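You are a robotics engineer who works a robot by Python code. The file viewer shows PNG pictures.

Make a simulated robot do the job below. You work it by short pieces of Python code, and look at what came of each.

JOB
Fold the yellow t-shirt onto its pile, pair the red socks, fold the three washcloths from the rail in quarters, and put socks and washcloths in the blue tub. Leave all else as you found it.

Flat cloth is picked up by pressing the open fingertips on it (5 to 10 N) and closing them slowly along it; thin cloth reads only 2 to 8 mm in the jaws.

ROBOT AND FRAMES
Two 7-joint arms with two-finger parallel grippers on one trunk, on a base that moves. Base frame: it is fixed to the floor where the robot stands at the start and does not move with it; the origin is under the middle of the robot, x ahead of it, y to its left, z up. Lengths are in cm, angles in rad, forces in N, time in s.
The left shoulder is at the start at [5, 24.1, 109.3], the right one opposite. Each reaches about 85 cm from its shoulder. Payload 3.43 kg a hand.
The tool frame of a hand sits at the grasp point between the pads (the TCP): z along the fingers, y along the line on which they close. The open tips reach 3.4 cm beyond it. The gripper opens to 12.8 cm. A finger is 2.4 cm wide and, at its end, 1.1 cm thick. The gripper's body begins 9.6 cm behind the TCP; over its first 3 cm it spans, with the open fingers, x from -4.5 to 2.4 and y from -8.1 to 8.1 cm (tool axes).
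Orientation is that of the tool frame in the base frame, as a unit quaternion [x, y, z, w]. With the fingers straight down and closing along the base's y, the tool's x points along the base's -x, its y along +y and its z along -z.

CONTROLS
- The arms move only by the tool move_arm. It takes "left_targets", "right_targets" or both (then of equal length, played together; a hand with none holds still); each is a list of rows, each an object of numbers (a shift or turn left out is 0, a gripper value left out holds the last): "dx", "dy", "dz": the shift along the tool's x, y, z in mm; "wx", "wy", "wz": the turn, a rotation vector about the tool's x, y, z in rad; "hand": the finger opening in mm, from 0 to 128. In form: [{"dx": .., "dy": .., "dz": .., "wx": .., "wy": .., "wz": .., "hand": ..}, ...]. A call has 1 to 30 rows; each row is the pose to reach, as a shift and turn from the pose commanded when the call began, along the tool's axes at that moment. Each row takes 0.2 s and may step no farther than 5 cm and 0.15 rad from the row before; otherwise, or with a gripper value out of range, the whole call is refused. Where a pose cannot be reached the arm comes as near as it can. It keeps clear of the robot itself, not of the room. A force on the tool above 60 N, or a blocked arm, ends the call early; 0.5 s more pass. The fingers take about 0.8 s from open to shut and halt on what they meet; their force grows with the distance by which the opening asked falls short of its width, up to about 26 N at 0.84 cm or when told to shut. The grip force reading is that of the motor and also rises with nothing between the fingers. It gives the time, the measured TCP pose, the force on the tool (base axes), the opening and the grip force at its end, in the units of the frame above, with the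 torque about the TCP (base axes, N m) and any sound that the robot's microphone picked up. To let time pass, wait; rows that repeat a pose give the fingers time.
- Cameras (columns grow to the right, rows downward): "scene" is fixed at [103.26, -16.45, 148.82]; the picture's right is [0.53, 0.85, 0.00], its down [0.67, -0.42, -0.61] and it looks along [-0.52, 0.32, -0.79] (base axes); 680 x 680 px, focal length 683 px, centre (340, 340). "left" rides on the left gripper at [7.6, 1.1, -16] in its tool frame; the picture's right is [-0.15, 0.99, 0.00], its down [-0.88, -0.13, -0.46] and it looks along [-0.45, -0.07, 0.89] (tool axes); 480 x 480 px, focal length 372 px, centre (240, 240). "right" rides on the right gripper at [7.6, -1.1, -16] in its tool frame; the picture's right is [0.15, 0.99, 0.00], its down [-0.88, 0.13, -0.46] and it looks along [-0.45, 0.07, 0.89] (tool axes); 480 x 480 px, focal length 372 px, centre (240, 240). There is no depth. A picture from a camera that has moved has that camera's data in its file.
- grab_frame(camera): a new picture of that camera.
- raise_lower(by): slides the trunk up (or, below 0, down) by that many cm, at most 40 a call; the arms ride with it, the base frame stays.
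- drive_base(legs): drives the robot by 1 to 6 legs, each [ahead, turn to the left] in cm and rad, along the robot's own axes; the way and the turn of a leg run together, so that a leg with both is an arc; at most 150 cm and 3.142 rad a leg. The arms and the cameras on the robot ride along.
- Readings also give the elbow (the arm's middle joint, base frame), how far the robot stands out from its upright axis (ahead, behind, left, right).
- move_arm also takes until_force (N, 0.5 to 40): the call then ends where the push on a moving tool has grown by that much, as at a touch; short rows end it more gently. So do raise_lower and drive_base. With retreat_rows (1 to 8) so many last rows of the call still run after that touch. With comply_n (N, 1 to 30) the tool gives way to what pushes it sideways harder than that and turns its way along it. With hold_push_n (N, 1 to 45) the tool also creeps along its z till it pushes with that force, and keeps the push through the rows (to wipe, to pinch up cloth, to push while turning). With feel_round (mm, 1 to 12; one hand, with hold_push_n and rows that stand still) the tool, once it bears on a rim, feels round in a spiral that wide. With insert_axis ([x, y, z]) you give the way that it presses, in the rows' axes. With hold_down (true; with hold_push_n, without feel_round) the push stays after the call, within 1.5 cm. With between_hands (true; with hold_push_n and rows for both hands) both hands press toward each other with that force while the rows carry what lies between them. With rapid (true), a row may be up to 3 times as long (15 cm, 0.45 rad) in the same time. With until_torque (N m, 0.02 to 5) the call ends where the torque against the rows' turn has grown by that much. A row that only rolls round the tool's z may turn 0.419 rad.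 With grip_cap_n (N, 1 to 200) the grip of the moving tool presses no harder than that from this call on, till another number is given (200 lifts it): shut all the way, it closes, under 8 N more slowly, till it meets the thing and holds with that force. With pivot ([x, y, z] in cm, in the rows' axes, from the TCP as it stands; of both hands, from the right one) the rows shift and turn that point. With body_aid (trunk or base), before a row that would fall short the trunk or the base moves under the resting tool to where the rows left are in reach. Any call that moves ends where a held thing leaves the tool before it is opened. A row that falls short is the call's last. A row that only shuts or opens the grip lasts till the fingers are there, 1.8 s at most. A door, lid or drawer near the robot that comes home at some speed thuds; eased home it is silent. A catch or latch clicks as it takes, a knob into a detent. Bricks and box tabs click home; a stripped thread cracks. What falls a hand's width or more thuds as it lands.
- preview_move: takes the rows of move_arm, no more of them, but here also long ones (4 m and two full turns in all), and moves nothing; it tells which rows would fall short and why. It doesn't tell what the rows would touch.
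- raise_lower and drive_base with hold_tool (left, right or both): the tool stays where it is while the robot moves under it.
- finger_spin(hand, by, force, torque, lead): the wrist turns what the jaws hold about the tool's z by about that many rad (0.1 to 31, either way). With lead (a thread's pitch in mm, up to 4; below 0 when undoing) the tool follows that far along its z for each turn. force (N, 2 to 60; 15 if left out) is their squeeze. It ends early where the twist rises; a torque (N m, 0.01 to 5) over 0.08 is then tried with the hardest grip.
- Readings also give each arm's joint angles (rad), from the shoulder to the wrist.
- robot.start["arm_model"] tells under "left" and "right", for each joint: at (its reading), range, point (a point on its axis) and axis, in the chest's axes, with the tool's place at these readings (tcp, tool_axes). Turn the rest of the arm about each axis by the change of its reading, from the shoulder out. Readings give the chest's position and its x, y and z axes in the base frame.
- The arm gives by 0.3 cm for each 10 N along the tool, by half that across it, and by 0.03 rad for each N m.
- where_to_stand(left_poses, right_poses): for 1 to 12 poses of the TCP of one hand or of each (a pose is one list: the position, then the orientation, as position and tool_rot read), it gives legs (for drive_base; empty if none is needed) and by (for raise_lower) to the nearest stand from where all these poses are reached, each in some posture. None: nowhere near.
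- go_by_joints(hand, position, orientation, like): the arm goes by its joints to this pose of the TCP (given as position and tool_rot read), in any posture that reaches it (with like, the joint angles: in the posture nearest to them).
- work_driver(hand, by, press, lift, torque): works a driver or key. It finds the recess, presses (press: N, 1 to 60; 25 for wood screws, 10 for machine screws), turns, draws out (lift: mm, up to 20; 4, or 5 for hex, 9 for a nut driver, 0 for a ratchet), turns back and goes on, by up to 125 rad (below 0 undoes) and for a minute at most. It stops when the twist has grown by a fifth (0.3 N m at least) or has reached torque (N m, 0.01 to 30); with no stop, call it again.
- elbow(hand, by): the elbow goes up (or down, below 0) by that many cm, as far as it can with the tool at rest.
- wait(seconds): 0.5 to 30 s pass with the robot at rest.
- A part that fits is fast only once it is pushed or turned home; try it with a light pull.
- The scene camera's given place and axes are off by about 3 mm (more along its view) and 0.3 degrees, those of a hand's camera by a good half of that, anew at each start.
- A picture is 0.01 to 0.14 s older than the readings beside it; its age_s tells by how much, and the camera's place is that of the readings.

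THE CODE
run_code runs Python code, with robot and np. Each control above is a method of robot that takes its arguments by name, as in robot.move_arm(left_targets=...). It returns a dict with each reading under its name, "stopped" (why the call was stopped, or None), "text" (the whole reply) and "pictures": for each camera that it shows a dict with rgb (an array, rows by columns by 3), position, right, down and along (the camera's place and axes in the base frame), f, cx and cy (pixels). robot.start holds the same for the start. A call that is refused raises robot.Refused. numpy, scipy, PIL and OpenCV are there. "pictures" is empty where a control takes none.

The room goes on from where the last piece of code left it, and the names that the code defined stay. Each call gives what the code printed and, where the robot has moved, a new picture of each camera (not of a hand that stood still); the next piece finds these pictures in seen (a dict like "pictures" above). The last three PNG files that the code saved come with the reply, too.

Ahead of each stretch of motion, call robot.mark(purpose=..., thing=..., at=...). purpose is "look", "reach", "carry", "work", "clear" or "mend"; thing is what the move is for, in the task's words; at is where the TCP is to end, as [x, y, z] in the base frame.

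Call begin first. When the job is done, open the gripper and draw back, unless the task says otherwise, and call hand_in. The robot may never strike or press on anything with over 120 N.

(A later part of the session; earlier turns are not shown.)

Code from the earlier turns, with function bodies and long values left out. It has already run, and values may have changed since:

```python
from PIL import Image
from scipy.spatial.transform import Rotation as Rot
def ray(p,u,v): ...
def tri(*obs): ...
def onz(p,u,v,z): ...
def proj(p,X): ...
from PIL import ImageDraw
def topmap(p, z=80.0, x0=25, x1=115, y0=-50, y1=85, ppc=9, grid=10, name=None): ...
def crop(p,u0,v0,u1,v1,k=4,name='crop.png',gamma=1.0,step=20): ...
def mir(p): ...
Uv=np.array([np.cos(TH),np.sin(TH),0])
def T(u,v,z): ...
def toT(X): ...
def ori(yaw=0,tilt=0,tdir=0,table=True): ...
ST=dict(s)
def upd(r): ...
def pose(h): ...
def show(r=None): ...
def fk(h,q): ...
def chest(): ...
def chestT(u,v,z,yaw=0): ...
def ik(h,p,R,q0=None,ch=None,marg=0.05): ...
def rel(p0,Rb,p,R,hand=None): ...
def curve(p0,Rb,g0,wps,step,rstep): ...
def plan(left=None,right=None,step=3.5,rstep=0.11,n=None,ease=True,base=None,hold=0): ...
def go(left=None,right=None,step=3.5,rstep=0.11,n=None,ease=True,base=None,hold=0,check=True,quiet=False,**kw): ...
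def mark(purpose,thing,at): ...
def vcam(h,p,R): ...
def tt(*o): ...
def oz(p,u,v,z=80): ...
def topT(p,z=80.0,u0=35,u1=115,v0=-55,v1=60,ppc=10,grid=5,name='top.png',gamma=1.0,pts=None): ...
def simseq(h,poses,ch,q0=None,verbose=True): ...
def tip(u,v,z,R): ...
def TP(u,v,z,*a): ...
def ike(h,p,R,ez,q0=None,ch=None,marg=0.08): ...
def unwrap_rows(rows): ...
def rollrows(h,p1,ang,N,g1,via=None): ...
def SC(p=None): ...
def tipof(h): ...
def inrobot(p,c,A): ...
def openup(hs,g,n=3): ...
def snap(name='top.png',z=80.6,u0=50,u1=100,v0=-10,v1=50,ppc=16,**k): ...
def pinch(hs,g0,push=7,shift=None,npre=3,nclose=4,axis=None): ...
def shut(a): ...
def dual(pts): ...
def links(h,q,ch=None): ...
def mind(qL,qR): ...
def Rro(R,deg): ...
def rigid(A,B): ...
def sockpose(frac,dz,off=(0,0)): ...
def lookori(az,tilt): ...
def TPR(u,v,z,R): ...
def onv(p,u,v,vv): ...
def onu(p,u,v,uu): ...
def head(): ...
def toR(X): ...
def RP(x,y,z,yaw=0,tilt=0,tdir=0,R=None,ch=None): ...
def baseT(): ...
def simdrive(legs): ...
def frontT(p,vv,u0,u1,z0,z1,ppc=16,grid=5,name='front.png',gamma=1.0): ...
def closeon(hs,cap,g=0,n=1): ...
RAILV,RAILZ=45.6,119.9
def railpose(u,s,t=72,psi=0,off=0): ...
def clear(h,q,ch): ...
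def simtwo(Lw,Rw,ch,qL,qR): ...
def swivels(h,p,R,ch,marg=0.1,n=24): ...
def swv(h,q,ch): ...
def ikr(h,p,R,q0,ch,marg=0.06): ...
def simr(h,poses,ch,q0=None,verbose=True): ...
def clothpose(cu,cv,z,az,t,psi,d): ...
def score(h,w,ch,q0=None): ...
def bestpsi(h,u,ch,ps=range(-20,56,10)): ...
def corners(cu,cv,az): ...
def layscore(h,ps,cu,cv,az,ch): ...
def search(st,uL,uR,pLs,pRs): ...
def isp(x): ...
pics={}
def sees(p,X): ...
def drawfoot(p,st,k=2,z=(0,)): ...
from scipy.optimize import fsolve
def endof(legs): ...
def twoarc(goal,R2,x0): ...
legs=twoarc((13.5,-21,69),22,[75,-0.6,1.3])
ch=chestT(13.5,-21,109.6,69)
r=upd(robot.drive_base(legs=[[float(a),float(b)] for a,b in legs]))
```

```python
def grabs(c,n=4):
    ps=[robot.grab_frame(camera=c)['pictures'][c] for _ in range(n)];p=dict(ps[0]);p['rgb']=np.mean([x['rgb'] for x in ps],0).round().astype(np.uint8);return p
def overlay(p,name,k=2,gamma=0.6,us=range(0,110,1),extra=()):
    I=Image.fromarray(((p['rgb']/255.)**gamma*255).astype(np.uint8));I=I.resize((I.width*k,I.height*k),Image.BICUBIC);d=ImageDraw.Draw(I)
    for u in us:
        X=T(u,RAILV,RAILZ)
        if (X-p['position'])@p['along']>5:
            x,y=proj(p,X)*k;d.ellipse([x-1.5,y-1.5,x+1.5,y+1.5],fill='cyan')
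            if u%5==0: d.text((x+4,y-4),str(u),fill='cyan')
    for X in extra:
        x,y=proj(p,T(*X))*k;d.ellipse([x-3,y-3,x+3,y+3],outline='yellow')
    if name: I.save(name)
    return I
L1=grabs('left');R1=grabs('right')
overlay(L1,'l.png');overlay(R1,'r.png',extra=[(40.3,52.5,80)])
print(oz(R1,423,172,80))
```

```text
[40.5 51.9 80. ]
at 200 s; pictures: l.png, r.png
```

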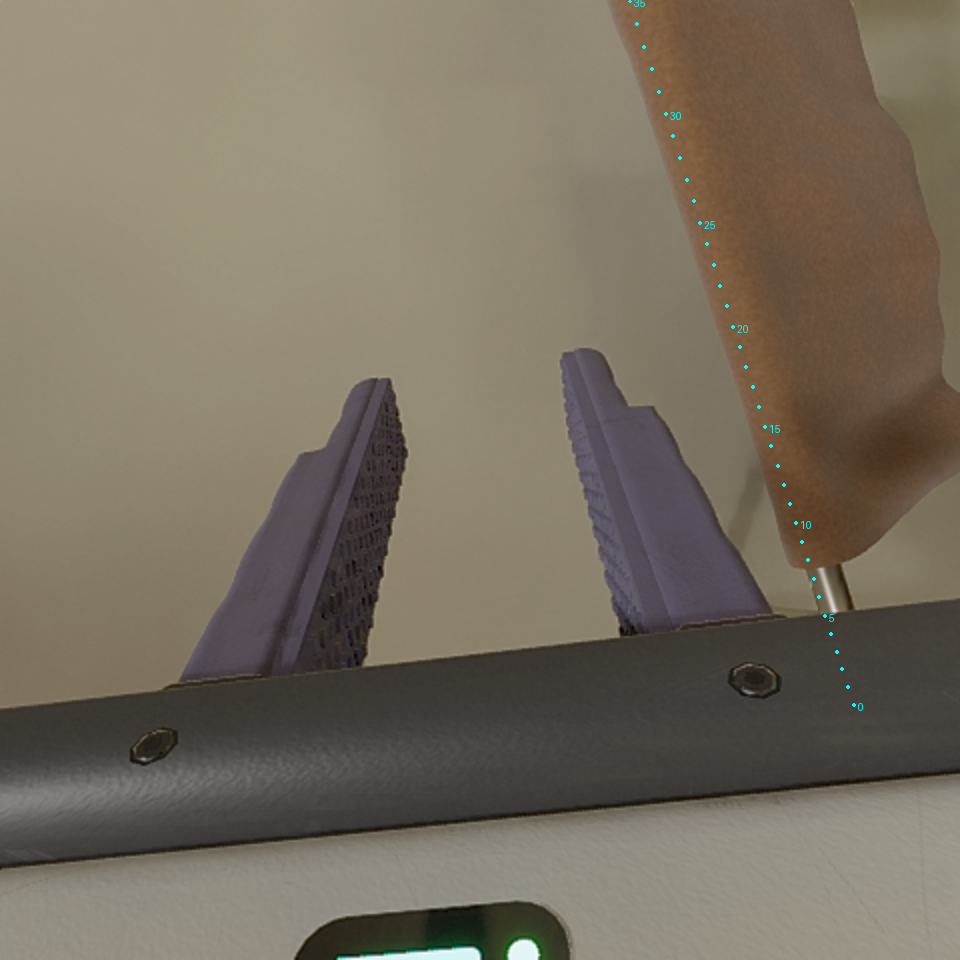

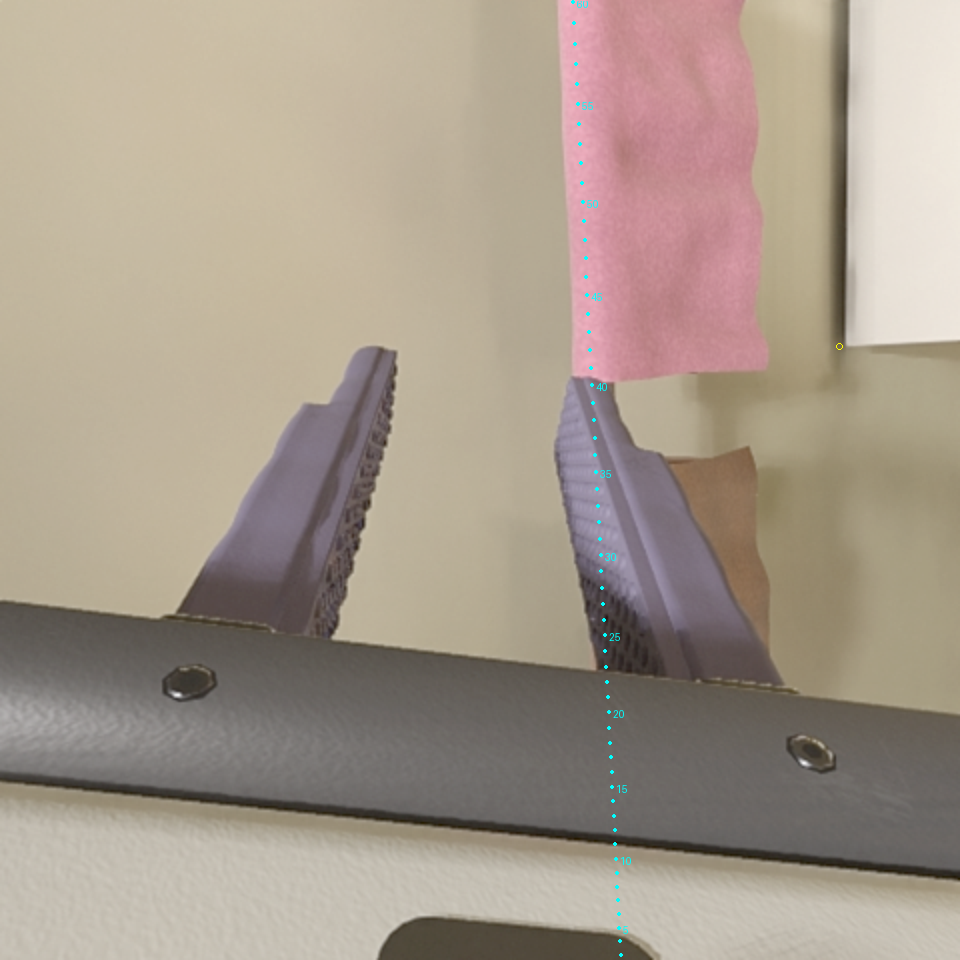

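```python
RAILV,RAILZ=45.1,119.55
def railR(t,psi):
    R=ori(180,t,90);n=R.apply([0,1,0]);R2=Rot.from_rotvec(n*np.radians(psi))*R
    if toT(R2.apply([0,0,1]))[0]*psi<0: R2=Rot.from_rotvec(-n*np.radians(psi))*R
    return R2
def railpose(u,s,t=72,psi=0,off=0):
    R=ori(180,t,90);n=R.apply([0,1,0]);R2=railR(t,psi)
    z0=R.apply([0,0,1]);z=R2.apply([0,0,1]);up=n if n[2]>0 else -n
    X=T(u,RAILV,RAILZ)+z*s/(z@z0)+up*off
    return X-z*3.4,R2
ch=chest()
Lw=[railpose(11,-7.5,66,25,3)+(55,),railpose(11,-5,72,25)+(55,)];Rw=[railpose(32.8,-7.5,66,-10,3)+(55,),railpose(32.8,-5,72,-10)+(55,)]
simr('left',Lw+[railpose(11,1.5,72,25),railpose(11,-9,72,25)],ch);simr('right',Rw+[railpose(32.8,1.5,72,-10)],ch)
mark('reach','brown washcloth',railpose(11,1.5,72,25)[0])
r=go(left=Lw[1:],right=Rw[1:],step=3.5)
```

```text
l [  8.  39. 125.] err 0.00 elb [-29.  12. 120.] wristR [ 30.  29. 135.] d36 wall 35 rail 34 q [ 2.3  1.1 -1.5  2.  -1.8  1.3 -0.5] lim j4 0.52
l [  9.  40. 121.] err 0.00 elb [-30.  12. 117.] wristR [ 31.  28. 129.] d32 wall 37 rail 99 q [ 2.2  1.2 -1.5  2.2 -2.1  1.2 -0.4] lim j4 0.35
l [ 12.  47. 119.] err 0.00 elb [-27.  15. 117.] wristR [ 38.  28. 127.] d37 wall 31 rail 23 q [ 2.   1.1 -1.5  2.  -2.2  1.1 -0.4] lim j4 0.54
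l [  7.  37. 122.] err 0.00 elb [-32.  10. 117.] wristR [ 26.  29. 130.] d30 wall 36 rail 99 q [ 2.3  1.2 -1.5  2.3 -2.   1.2 -0.4] lim j4 0.26
r [ 34.  39. 125.] err 0.00 elb [ 56.  -7. 125.] wristR [ 44. -11. 136.] d49 wall 39 rail 34 q [ 2.1  0.4 -1.5  1.4  1.4 -0.9 -0.9] lim j2 0.82
r [ 34.  40. 121.] err 0.00 elb [ 58.  -7. 122.] wristR [ 44. -11. 129.] d46 wall 39 rail 32 q [ 2.   0.5 -1.5  1.6  1.1 -0.8 -0.6] lim j2 0.88
r [ 33.  47. 119.] err 0.00 elb [ 54.  -3. 120.] wristR [ 49.  -7. 127.] d50 wall 33 rail 25 q [ 1.9  0.3 -1.5  1.3  1.1 -0.7 -0.7] lim j2 0.72
left T [  7.25  37.44 122.02] z-axis [ 0.42  0.86 -0.28] y-axis [-0.   -0.31 -0.95] F [ 0.7 -3.4  0.3] grip 5.6 0.0 elbowT [-30.  13. 117.] q [2.115, 1.182, -1.468, 2.162, -2.103, 1.187, -0.414]
right T [ 34.23  37.15 122.11] z-axis [-0.17  0.94 -0.31] y-axis [ 0.   -0.31 -0.95] F [ 1.9 -0.3  3. ] grip 5.49 0.1 elbowT [ 58.  -6. 121.] q [1.981, 0.478, -1.489, 1.59, 1.105, -0.833, -0.653]
t 202.6 base [17.97, -17.3, 1.485] chest [17.99, -17.44, 109.63] [ 12.3 -21.8 109.6]
at 203 s; pictures: scene, right, left
```

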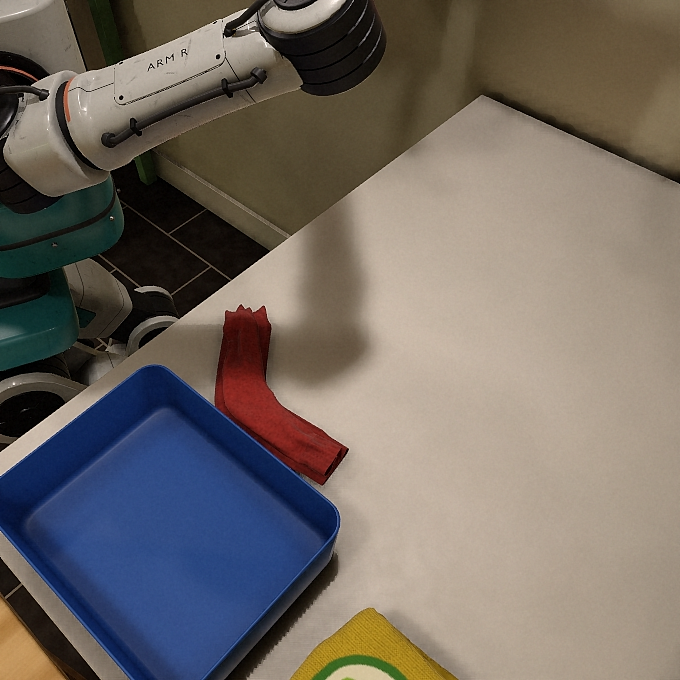

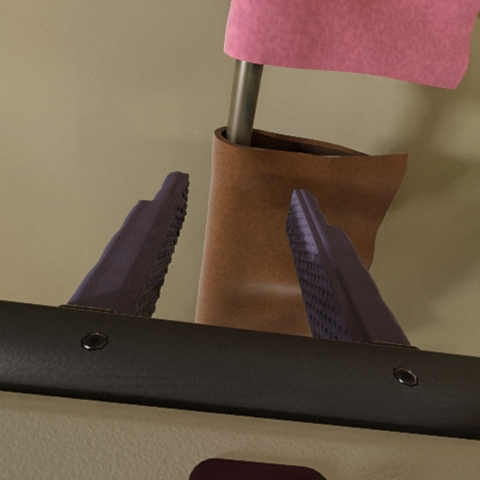

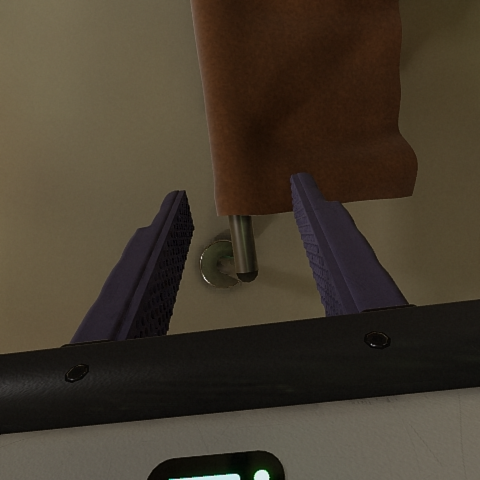

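```python
L2=grabs('left');R2=grabs('right')
overlay(L2,'l.png');overlay(R2,'r.png')
crop(R2,200,40,460,200,4,'c.png',0.7)
```

```text
at 203 s; pictures: l.png, r.png, c.png
```

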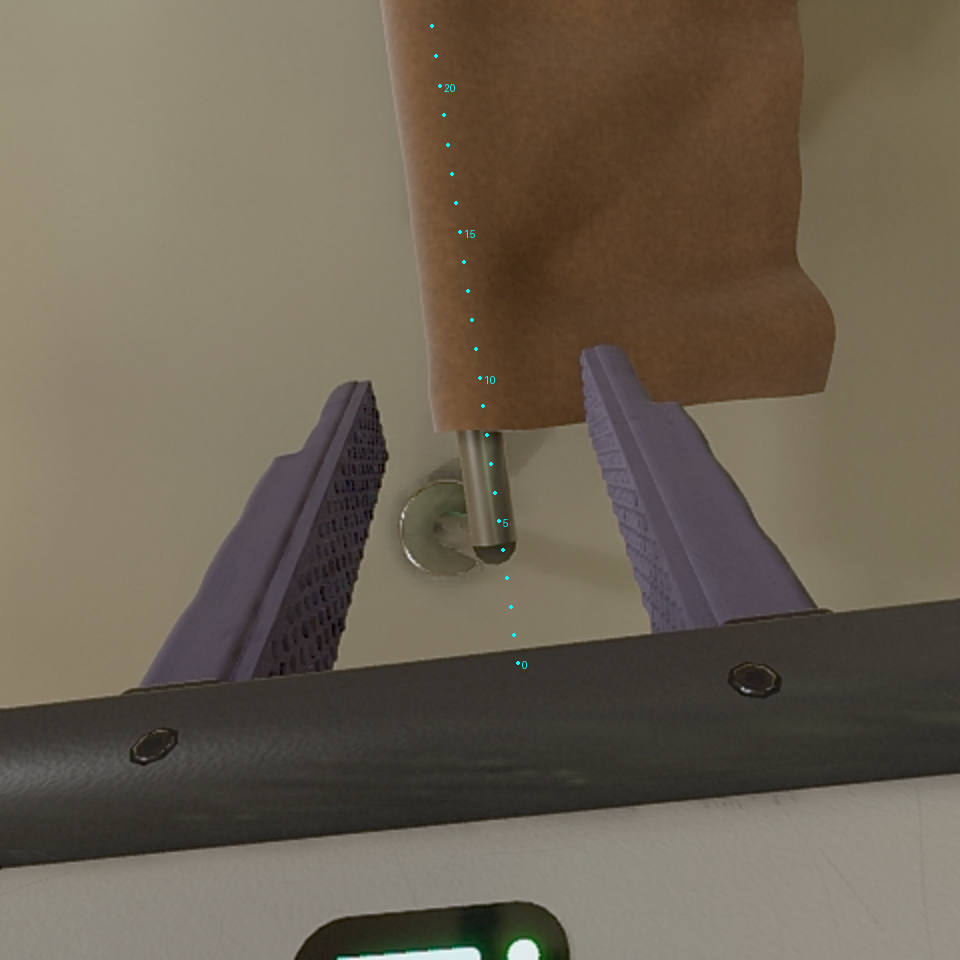

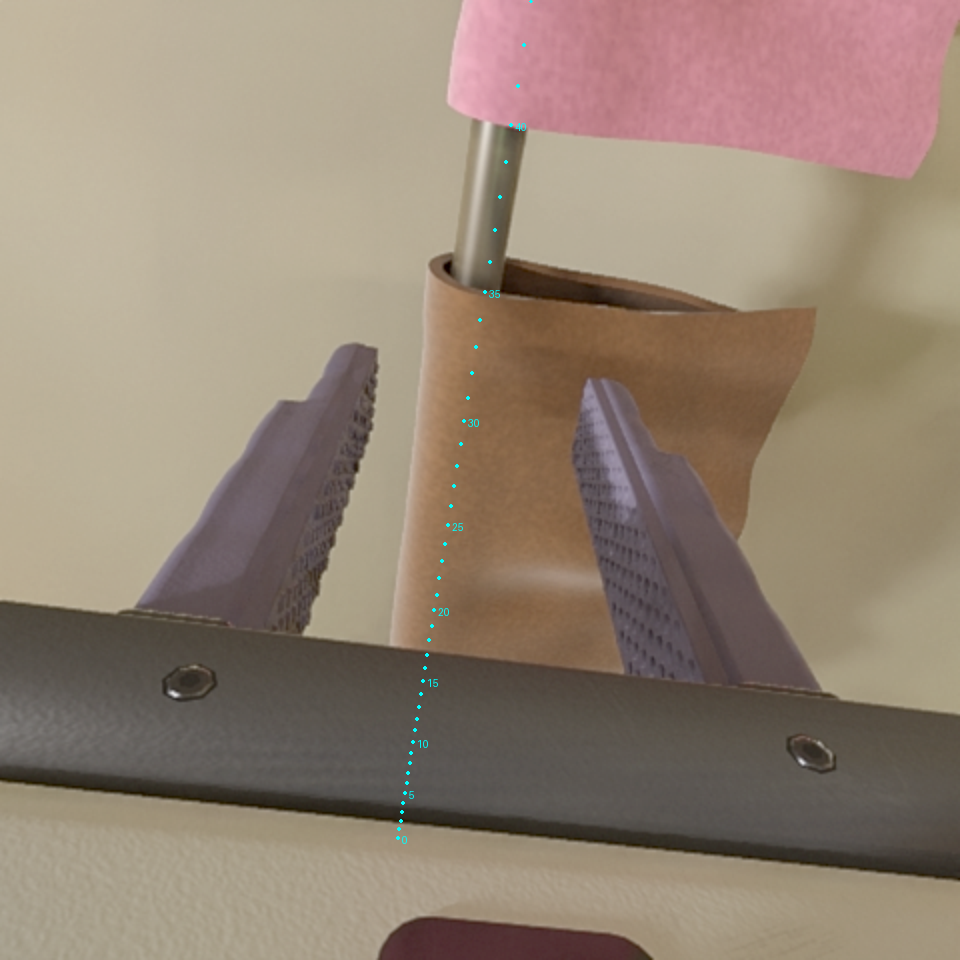

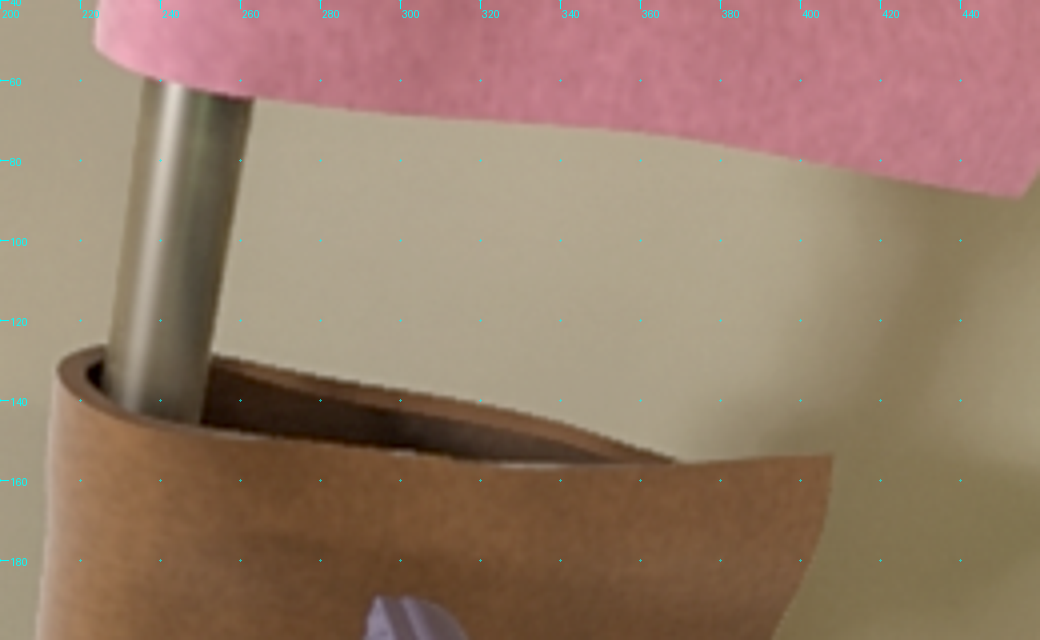

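```python
def railfit(obs):
    A=[];b=[]
    for p,x,y in obs:
        o,d=ray(p,x,y);o=toT(o)[1:];d=toT(d)[1:];d/=np.linalg.norm(d);n=np.array([-d[1],d[0]]);A.append(n);b.append(n@o)
    A=np.array(A);b=np.array(b);s=np.linalg.lstsq(A,b,rcond=None)[0];return s.round(2),(A@s-b).round(2)
print(railfit([(L1,415,295),(L2,243.2,240),(R2,244,100)]))
for h,p in (('left',L2),('right',R2)):
    P0_,R_=pose(h);g=ST[h+'_grip_width']/2
    print(h,[proj(p,P0_+R_.apply([x,s*g,z])).round(1) for s in(-1,1) for x,z in((1.1,3.3),(0,3.4))])
crop(L2,140,150,340,260,5,'a.png',0.6);crop(R2,140,150,340,260,5,'b.png',0.7)
print('brown far lower corner front',tt((R2,408,154),(R1,375,223)))
print('pink near lower corner front',tt((R2,456,89),(R1,384,184)))
print('edges u', onv(R2,238,146,43.7),onv(L2,240,215,43.7),onv(R2,250,63,43.7))
print('near lower corner',onv(L2,413,196,44.5),onv(L2,413,196,43))
```

```text
(array([ 44.87, 119.92]), array([ 0.01,  0.06, -0.07]))
left [array([183.9, 192.3]), array([188.3, 210. ]), array([286.2, 177.6]), array([287.8, 196.1])]
right [array([190.2, 179.3]), array([188.7, 197.6]), array([290.1, 193.2]), array([285.9, 210.9])]
brown far lower corner front (array([ 34.9,  44.4, 106.8]), array([0.07, 0.07]))
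pink near lower corner front (array([ 40. ,  42.9, 106.8]), array([0.04, 0.04]))
edges u [ 35.6  43.7 120.4] [  8.2  43.7 120.2] [ 40.2  43.7 120.4]
near lower corner [  8.   44.5 106.2] [  7.9  43.  107.5]
at 203 s; pictures: a.png, b.png
```

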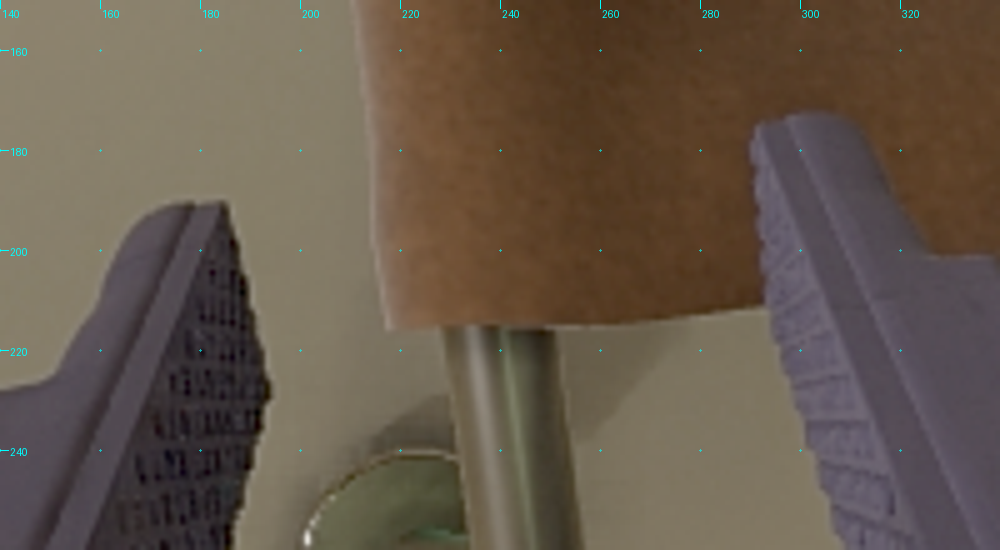

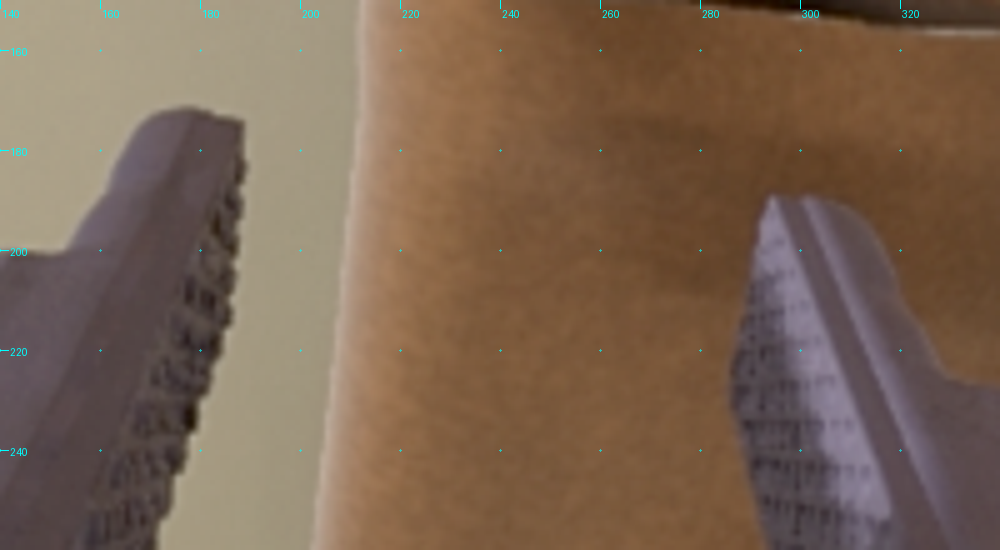

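```python
RAILV,RAILZ=44.87,120.05
gL=lambda s,off=0:railpose(11.6,s,70,25,off);gR=lambda s,off=0:railpose(32.6,s,70,-10,off)
mark('reach','brown washcloth',gL(1.8)[0])
r=go(left=[gL(-2.5),gL(1.8)],right=[gR(-2.5),gR(1.8)],step=1.5,quiet=True)
r=closeon(['left','right'],9)
for h in('left','right'):
    p,R=pose(h);print(h,'F tool',R.inv().apply(ST[h+'_force']).round(1))
```

```text
left T [ 10.99  43.69 120.52] z-axis [ 0.42  0.85 -0.31] y-axis [-0.   -0.34 -0.94] F [-0.4 -3.1  0.3] grip 2.13 7.0 elbowT [-26.  16. 118.] q [2.039, 1.025, -1.527, 1.936, -2.169, 1.084, -0.424]
right T [ 32.91  43.44 120.58] z-axis [-0.17  0.93 -0.33] y-axis [-0.   -0.34 -0.94] F [1.9 1.3 1.3] grip 2.17 7.7 elbowT [ 53.  -2. 120.] q [1.925, 0.293, -1.496, 1.29, 1.166, -0.766, -0.792]
t 207.6 base [17.97, -17.3, 1.485] chest [17.98, -17.44, 109.64] [ 12.3 -21.8 109.6]
left F tool [ 0.9  0.8 -2.9]
right F tool [ 2.  -1.7  0.4]
at 208 s; pictures: scene, right, left
```

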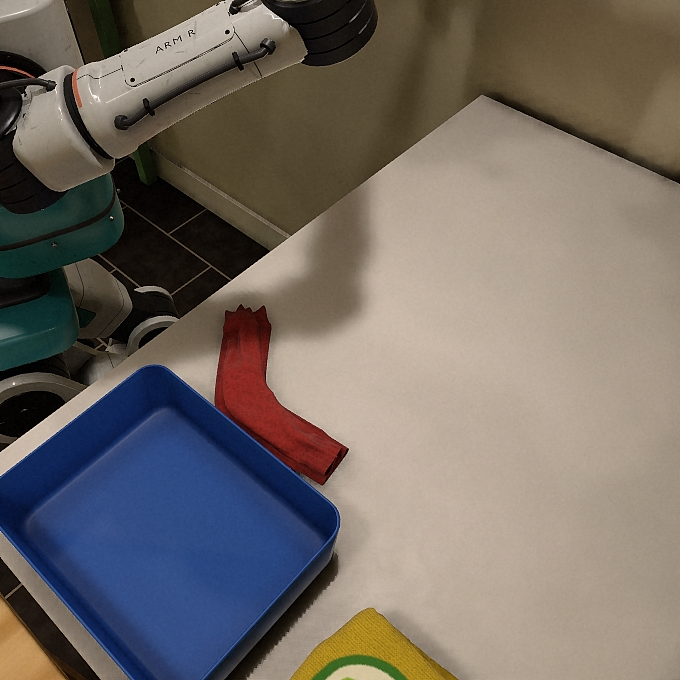

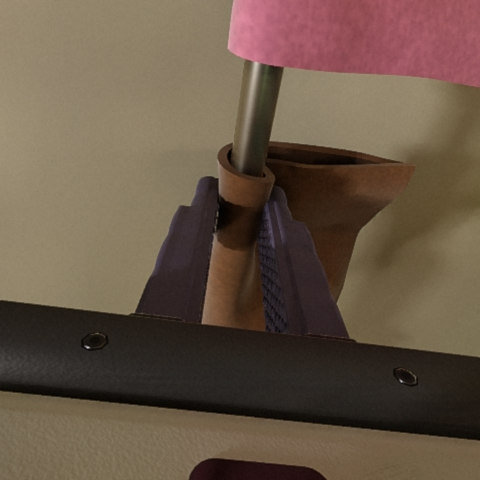

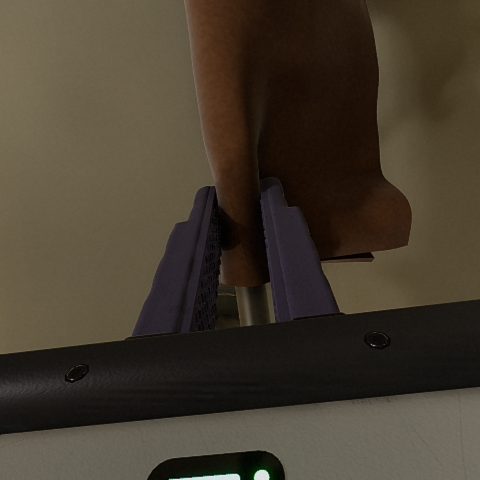

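```python
def pulloff(t,steps,du=0.0):
    z0=ori(180,t,90).apply([0,0,1]);a={}
    for h in('left','right'):
        p,R=pose(h);a[h+'_targets']=[rel(p,R,p-z0*s+Uv*du*s,R,0) for s in np.cumsum(steps)]
    r=upd(robot.move_arm(**a));show(r);return r
mark('carry','brown washcloth',gL(-2.4)[0])
r=pulloff(70,[0.4,0.5,0.5,0.4,0.3,0.3,0.3,0.3,0.3,0.4,0.5])
```

```text
left T [ 10.94  39.75 121.96] z-axis [ 0.42  0.85 -0.31] y-axis [ 0.   -0.34 -0.94] F [ 0.7 -2.4 -1.3] grip 0.73 11.6 elbowT [-27.  15. 118.] q [2.086, 1.038, -1.485, 2.04, -2.135, 1.189, -0.377]
right T [ 32.87  39.46 122.04] z-axis [-0.17  0.93 -0.33] y-axis [-0.01 -0.34 -0.94] F [1.1 1.9 1.1] grip 0.66 8.4 elbowT [ 56.  -4. 121.] q [1.977, 0.386, -1.491, 1.464, 1.152, -0.829, -0.702]
t 210.7 base [17.97, -17.3, 1.485] chest [17.98, -17.44, 109.65] [ 12.3 -21.8 109.6]
at 211 s; pictures: scene, right, left
```

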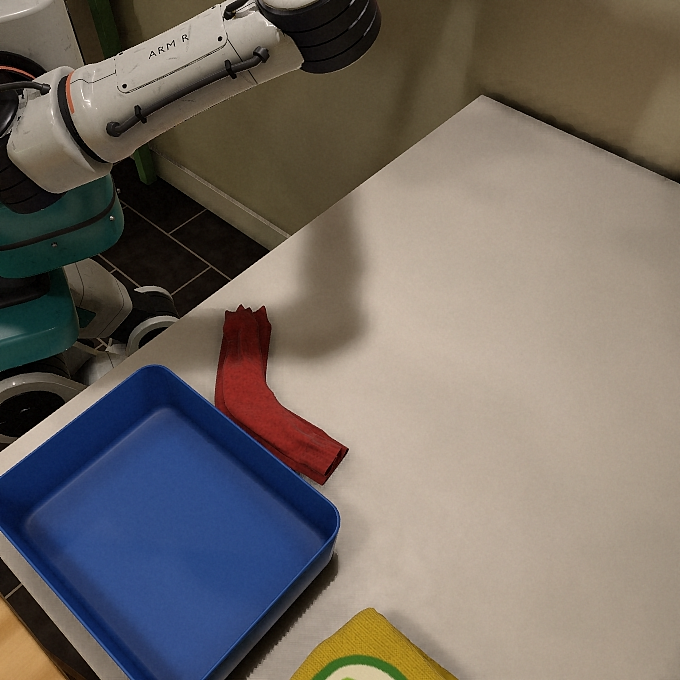

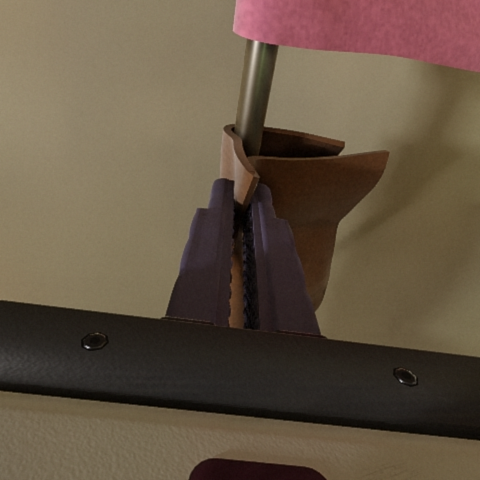

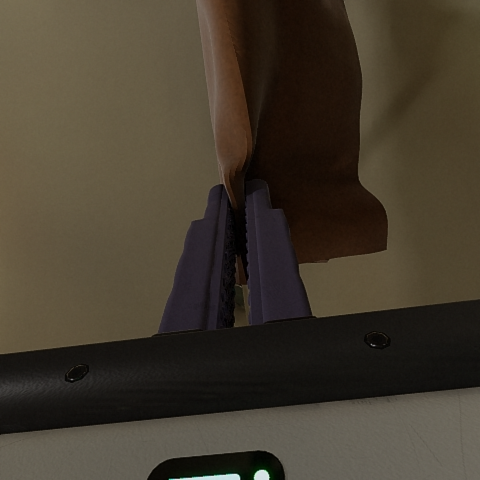

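```python
L3=grabs('left');R3=grabs('right')
crop(R3,170,100,410,300,4,'b.png',0.6);crop(L3,170,130,410,330,4,'a.png',0.5)
print(tipof('left'),tipof('right'))
def setgrip(t):
    """store both hands' poses in the frame of the held fold (origin: middle of the tips, fingers at tilt t, az 90)"""
    global GR
    c=(tipof('left')+tipof('right'))/2;F=Rot.from_rotvec(Uv*np.radians(t));GR={}
    for h in('left','right'):
        p,R=pose(h);GR[h]=(F.inv().apply(p-T(*c)),F.inv()*R)
    return c
def held(h,cu,cv,z,az,t):
    F=Rot.from_rotvec([0,0,np.radians(az-90)])*Rot.from_rotvec(Uv*np.radians(t));return T(cu,cv,z)+F.apply(GR[h][0]),F*GR[h][1]
c=setgrip(70);print(c, toT(held('left',*c,90,45)[1].apply([0,0,1])))
def laypath(cu,cv,az,Lh=11.0,z0=82.2,t0=50,t1=42):
    f=np.array([np.cos(np.radians(az)),np.sin(np.radians(az))]);c=np.array([cu,cv])
    W=[]
    for x,z,t in [(Lh-0.7,80+Lh+2.0,t0),(Lh-1.3,80+Lh-0.7,t0),(Lh*0.55,80+Lh*0.68,(t0+t1)/2),(Lh*0.17,z0+1.8,t1),(0,z0,t1)]:
        W.append((*(c+f*x),z,az,t))
    return W
W=[(c[0]+1.5,c[1]-9.5,c[2]+2,88,66),(40,29,112,78,58)]+laypath(57.5,22,63)
ch=chest()
for h in('left','right'): simr(h,[held(h,*w) for w in W],ch)
print(corners(57.5,22,63).round(1))
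```

```text
[ 12.36831543  42.65271587 120.91709064] [ 32.28363839  42.61082241 120.91263921]
[ 22.32597691  42.63176914 120.91486492] [ 0.42024354  0.64434904 -0.63891288]
l [ 14.  34. 123.] err 0.00 elb [-26.  13. 123.] wristR [ 27.  22. 133.] d32 wall 38 rail 31 q [ 2.3  1.  -1.5  2.2 -1.9  1.3 -0.2] lim j4 0.35
l [ 30.  31. 112.] err 0.00 elb [-14.  20. 121.] wristR [ 33.  10. 125.] d35 wall 34 rail 29 q [ 2.   0.6 -1.5  2.1 -2.1  1.3 -0. ] lim j4 0.46
l [53. 36. 93.] err 0.00 elb [  5.  20. 108.] wristR [ 51.  -4. 109.] d54 wall 30 rail 24 q [ 1.5 -0.  -1.5  1.1 -2.2  0.8 -0.5] lim j2 0.40
l [53. 35. 90.] err 0.00 elb [  5.  20. 106.] wristR [ 50.  -4. 106.] d53 wall 30 rail 25 q [ 1.5  0.  -1.5  1.1 -2.3  0.8 -0.5] lim j2 0.41
l [51. 32. 87.] err 0.00 elb [  3.  20. 105.] wristR [ 48.  -4. 104.] d51 wall 32 rail 27 q [ 1.4  0.1 -1.5  1.3 -2.3  0.8 -0.4] lim j2 0.46
l [49. 28. 84.] err 0.00 elb [  2.  20. 103.] wristR [ 45.  -3. 102.] d49 wall 34 rail 29 q [ 1.3  0.1 -1.5  1.4 -2.4  0.9 -0.3] lim j2 0.50
l [49. 27. 82.] err 0.00 elb [  1.  20. 101.] wristR [ 43.  -3. 100.] d48 wall 34 rail 31 q [ 1.3  0.1 -1.5  1.5 -2.4  0.9 -0.3] lim j5 0.41
r [ 34.  33. 123.] err 0.00 elb [ 59. -11. 125.] wristR [ 37. -13. 134.] d42 wall 41 rail 34 q [ 2.2  0.6 -1.5  1.8  1.3 -1.  -0.6] lim j4 0.75
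r [ 50.  27. 112.] err 0.00 elb [ 66. -20. 117.] wristR [ 37. -25. 126.] d36 wall 47 rail 40 q [ 2.   1.  -1.5  2.   1.3 -1.  -0.7] lim j4 0.52
r [71. 27. 93.] err 0.00 elb [ 68. -24. 109.] wristR [ 46. -40. 110.] d44 wall 48 rail 40 q [ 1.5  1.2 -1.5  1.7  1.2 -0.8 -0.9] lim j4 0.83
r [71. 26. 90.] err 0.00 elb [ 68. -24. 108.] wristR [ 45. -40. 107.] d43 wall 48 rail 41 q [ 1.5  1.2 -1.5  1.7  1.1 -0.7 -0.8] lim j4 0.81
r [69. 23. 87.] err 0.00 elb [ 68. -26. 108.] wristR [ 43. -39. 106.] d41 wall 49 rail 42 q [ 1.4  1.3 -1.5  1.8  1.1 -0.8 -0.8] lim j4 0.71
r [67. 19. 84.] err 0.00 elb [ 67. -28. 108.] wristR [ 40. -39. 104.] d38 wall 52 rail 45 q [ 1.4  1.3 -1.5  1.9  1.1 -0.8 -0.8] lim j4 0.60
r [66. 17. 82.] err 0.00 elb [ 67. -30. 108.] wristR [ 38. -39. 102.] d37 wall 54 rail 48 q [ 1.3  1.4 -1.5  2.   1.  -0.7 -0.7] lim j4 0.54
[[43.7 25.7]
 [68.6 13. ]
 [50.2 38.6]
 [75.2 25.9]]
at 211 s; pictures: b.png, a.png
```

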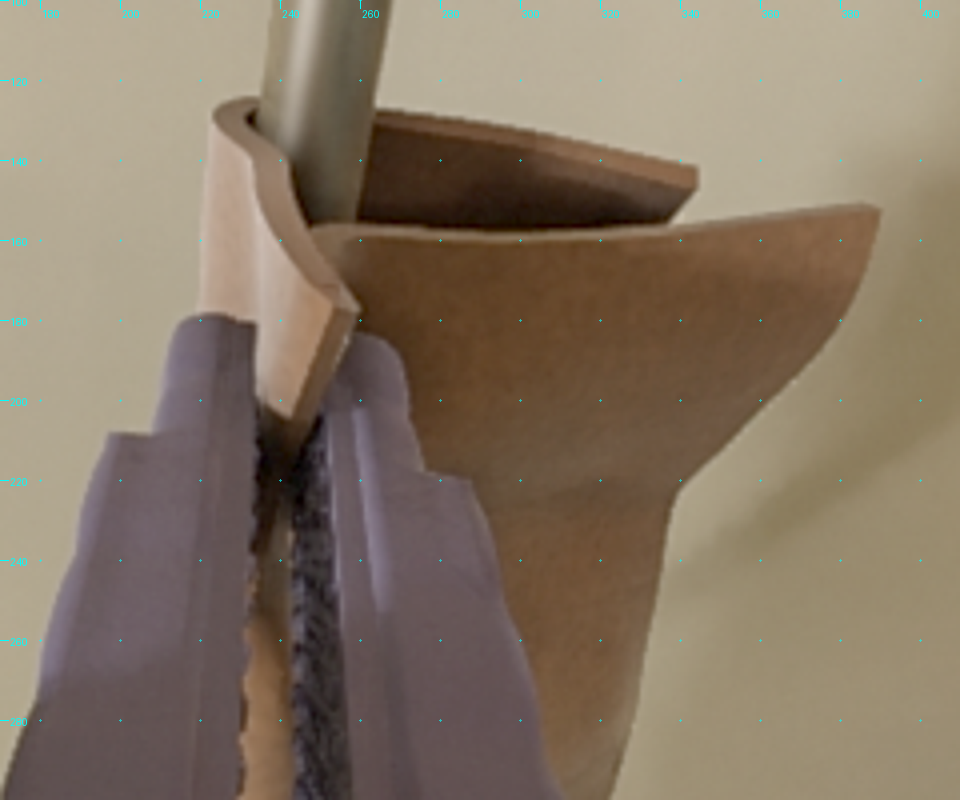

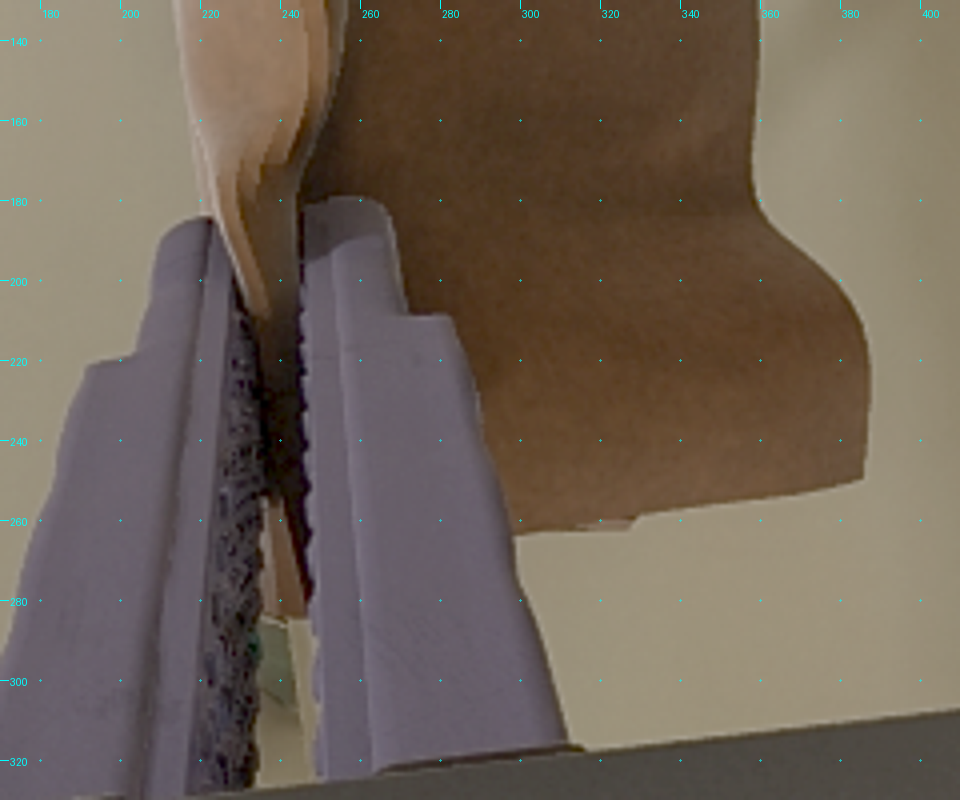

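```python
def goheld(W,cap=None,**kw):
    a=shut(plan([held('left',*w) for w in W],[held('right',*w) for w in W],**kw))
    t=robot.preview_move(**a)['text']
    if 'every row is in reach' not in t: raise Exception(t)
    r=upd(robot.move_arm(**a,**({} if cap is None else dict(grip_cap_n=cap))));show(r);return r
az=63;f=np.array([np.cos(np.radians(az)),np.sin(np.radians(az))]);cc=np.array([57.5,21])
hov=(*(cc+f*11.5),95.5,az,50)
W=[(c[0]+0.5,c[1]-5,c[2]+2,90,68),(c[0]+3,c[1]-10.5,c[2]+2,88,66),(42,29.5,112,77,58),hov]
mark('carry','brown washcloth',held('right',*hov)[0])
r=goheld(W,cap=200,step=3.2)
```

```text
left T [51.53 34.21 97.46] z-axis [ 0.69  0.43 -0.58] y-axis [-0.29 -0.57 -0.77] F [-0.3 -2.   1.2] grip 0.73 11.0 elbowT [  6.  19. 112.] q [1.656, -0.024, -1.656, 1.084, -2.033, 0.728, -0.496]
right T [71.11 24.19 97.66] z-axis [ 0.19  0.76 -0.63] y-axis [-0.29 -0.57 -0.77] F [ 0.7 -0.6  1. ] grip 0.53 25.8 elbowT [ 68. -24. 111.] q [1.709, 1.182, -1.658, 1.651, 1.253, -0.778, -0.937]
t 215.7 base [17.97, -17.3, 1.485] chest [17.99, -17.44, 109.61] [ 12.3 -21.8 109.6]
at 216 s; pictures: scene, right, left
```

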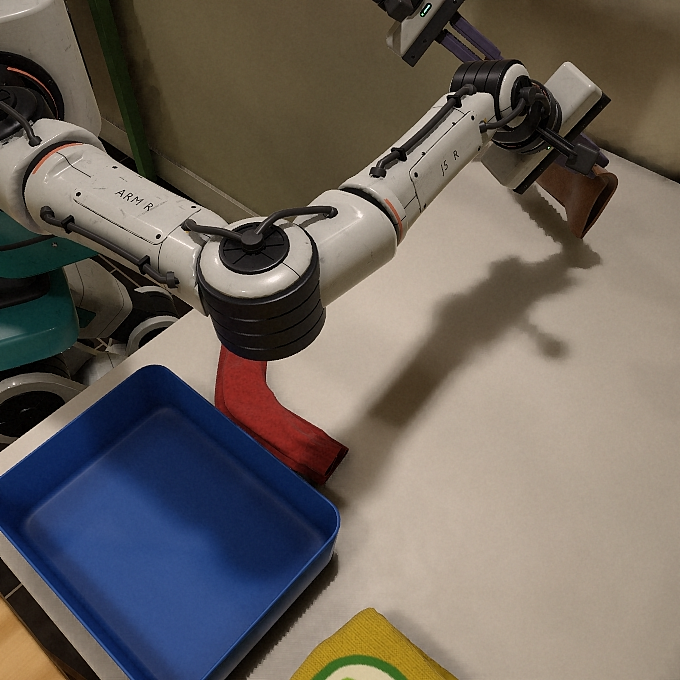

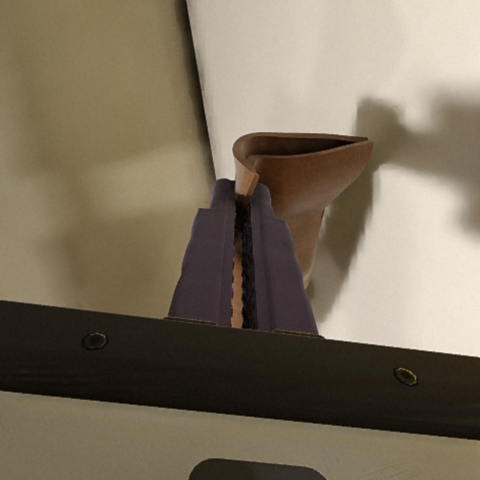

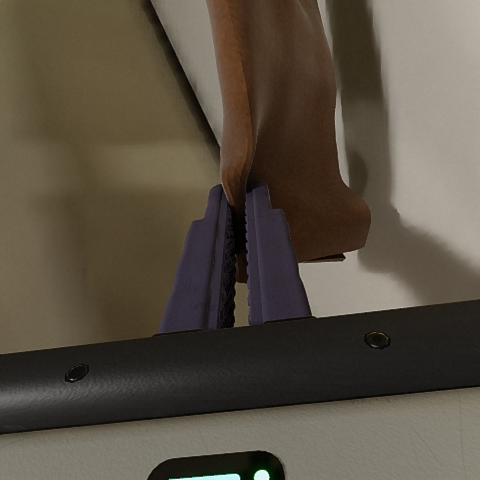

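```python
R4=grabs('right');S=SC(grabs('scene'));L4=grabs('left')
print(tt((R4,373,143),(S,582.5,238)),tipof('right'),tipof('left'))
crop(S,520,130,660,270,6,'a.png',0.7);crop(R4,200,100,420,300,4,'b.png',0.7)
```

```text
(array([73.9, 23.8, 86.9]), array([0.22, 0.22])) [71.73615174 26.76002544 95.52382534] [53.87774674 35.66913828 95.47627623]
at 216 s; pictures: a.png, b.png
```

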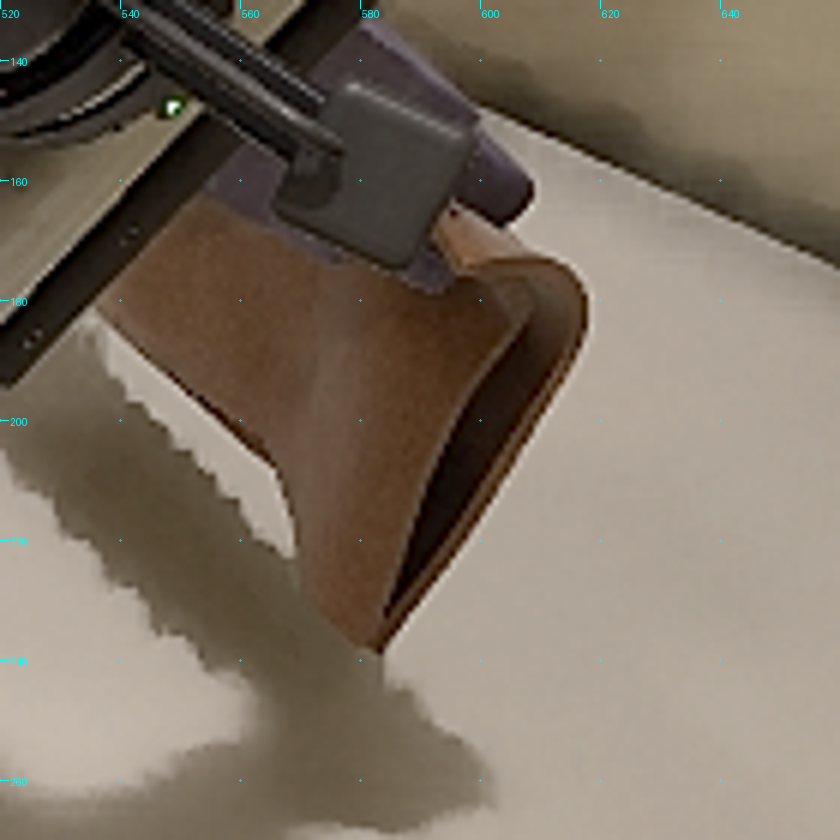

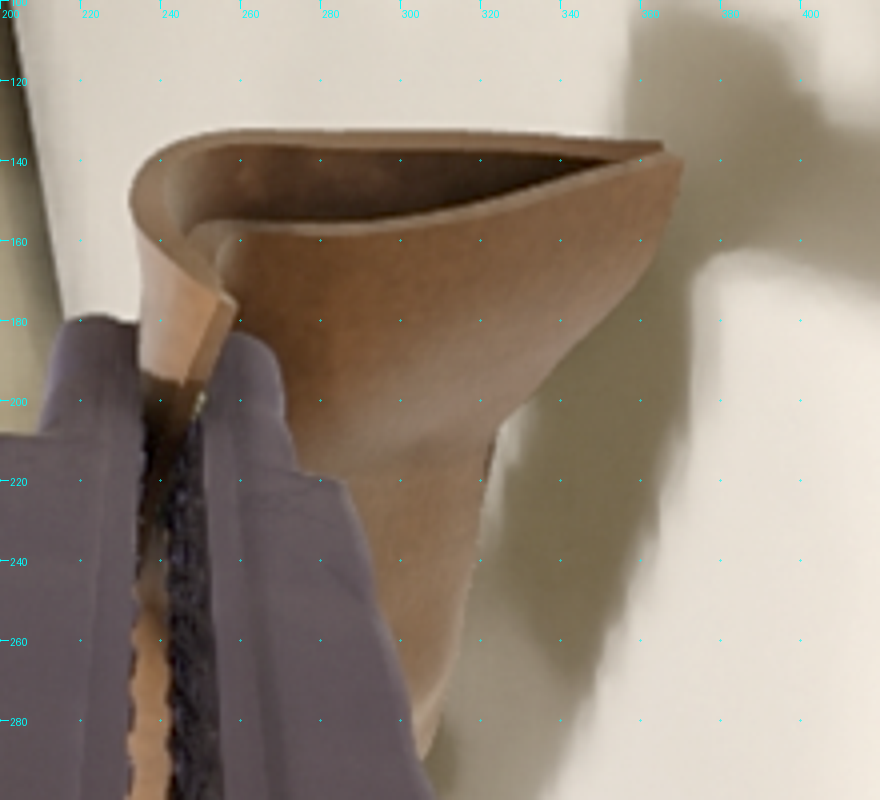

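```python
c0=((tipof('left')+tipof('right'))/2)[:2]
W=[(*(c0-f*x),z,az,50) for x,z in [(0.5,90.3),(3,88.3),(7,86.8),(11,84.5),(14,82.5)]]
mark('work','brown washcloth',held('right',*W[-1])[0])
r=goheld(W,step=2.2)
```

```text
left T [45.2  21.77 84.54] z-axis [ 0.69  0.43 -0.58] y-axis [-0.29 -0.57 -0.77] F [ 1.  -1.1  1.4] grip 0.7 11.0 elbowT [  1.  21. 104.] q [1.414, 0.131, -1.763, 1.679, -2.693, 0.953, 0.112]
right T [64.56 11.66 84.75] z-axis [ 0.19  0.75 -0.63] y-axis [-0.3  -0.57 -0.77] F [ 0.2 -0.2  0.9] grip 0.53 25.7 elbowT [ 67. -34. 109.] q [1.44, 1.517, -1.796, 2.157, 0.597, -0.616, -0.391]
t 218.9 base [17.97, -17.3, 1.485] chest [17.98, -17.44, 109.56] [ 12.3 -21.8 109.6]
at 219 s; pictures: scene, right, left
```

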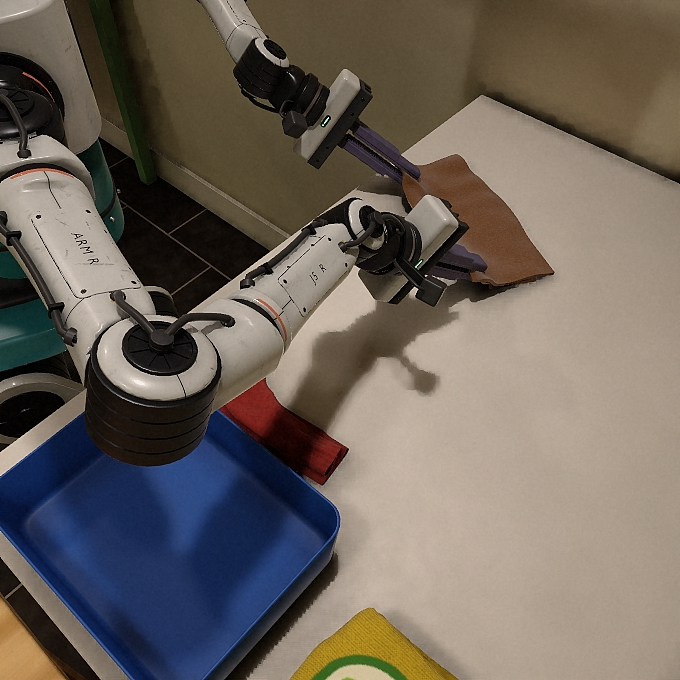

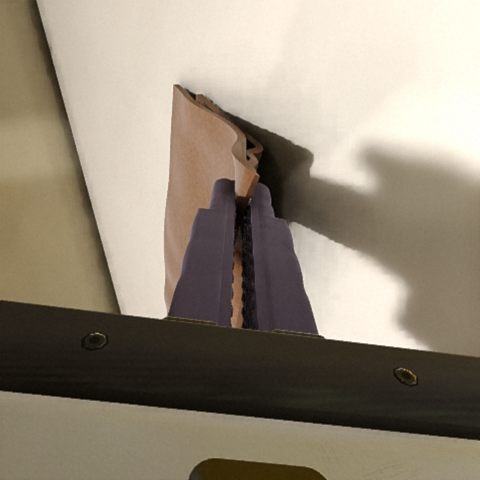

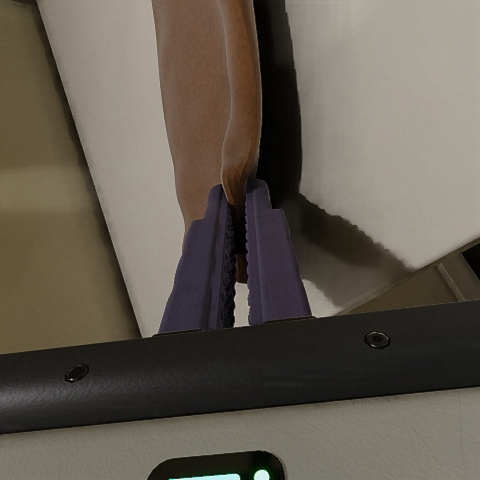

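```python
R5=grabs('right');S=grabs('scene')
crop(R5,160,70,300,220,6,'b.png',0.6);crop(S,390,140,570,300,5,'a.png',0.7)
topT(SC(S),z=80.6,u0=38,u1=82,v0=2,v1=46,ppc=20,name='t.png',gamma=0.7)
```

```text
at 219 s; pictures: b.png, a.png, t.png
```

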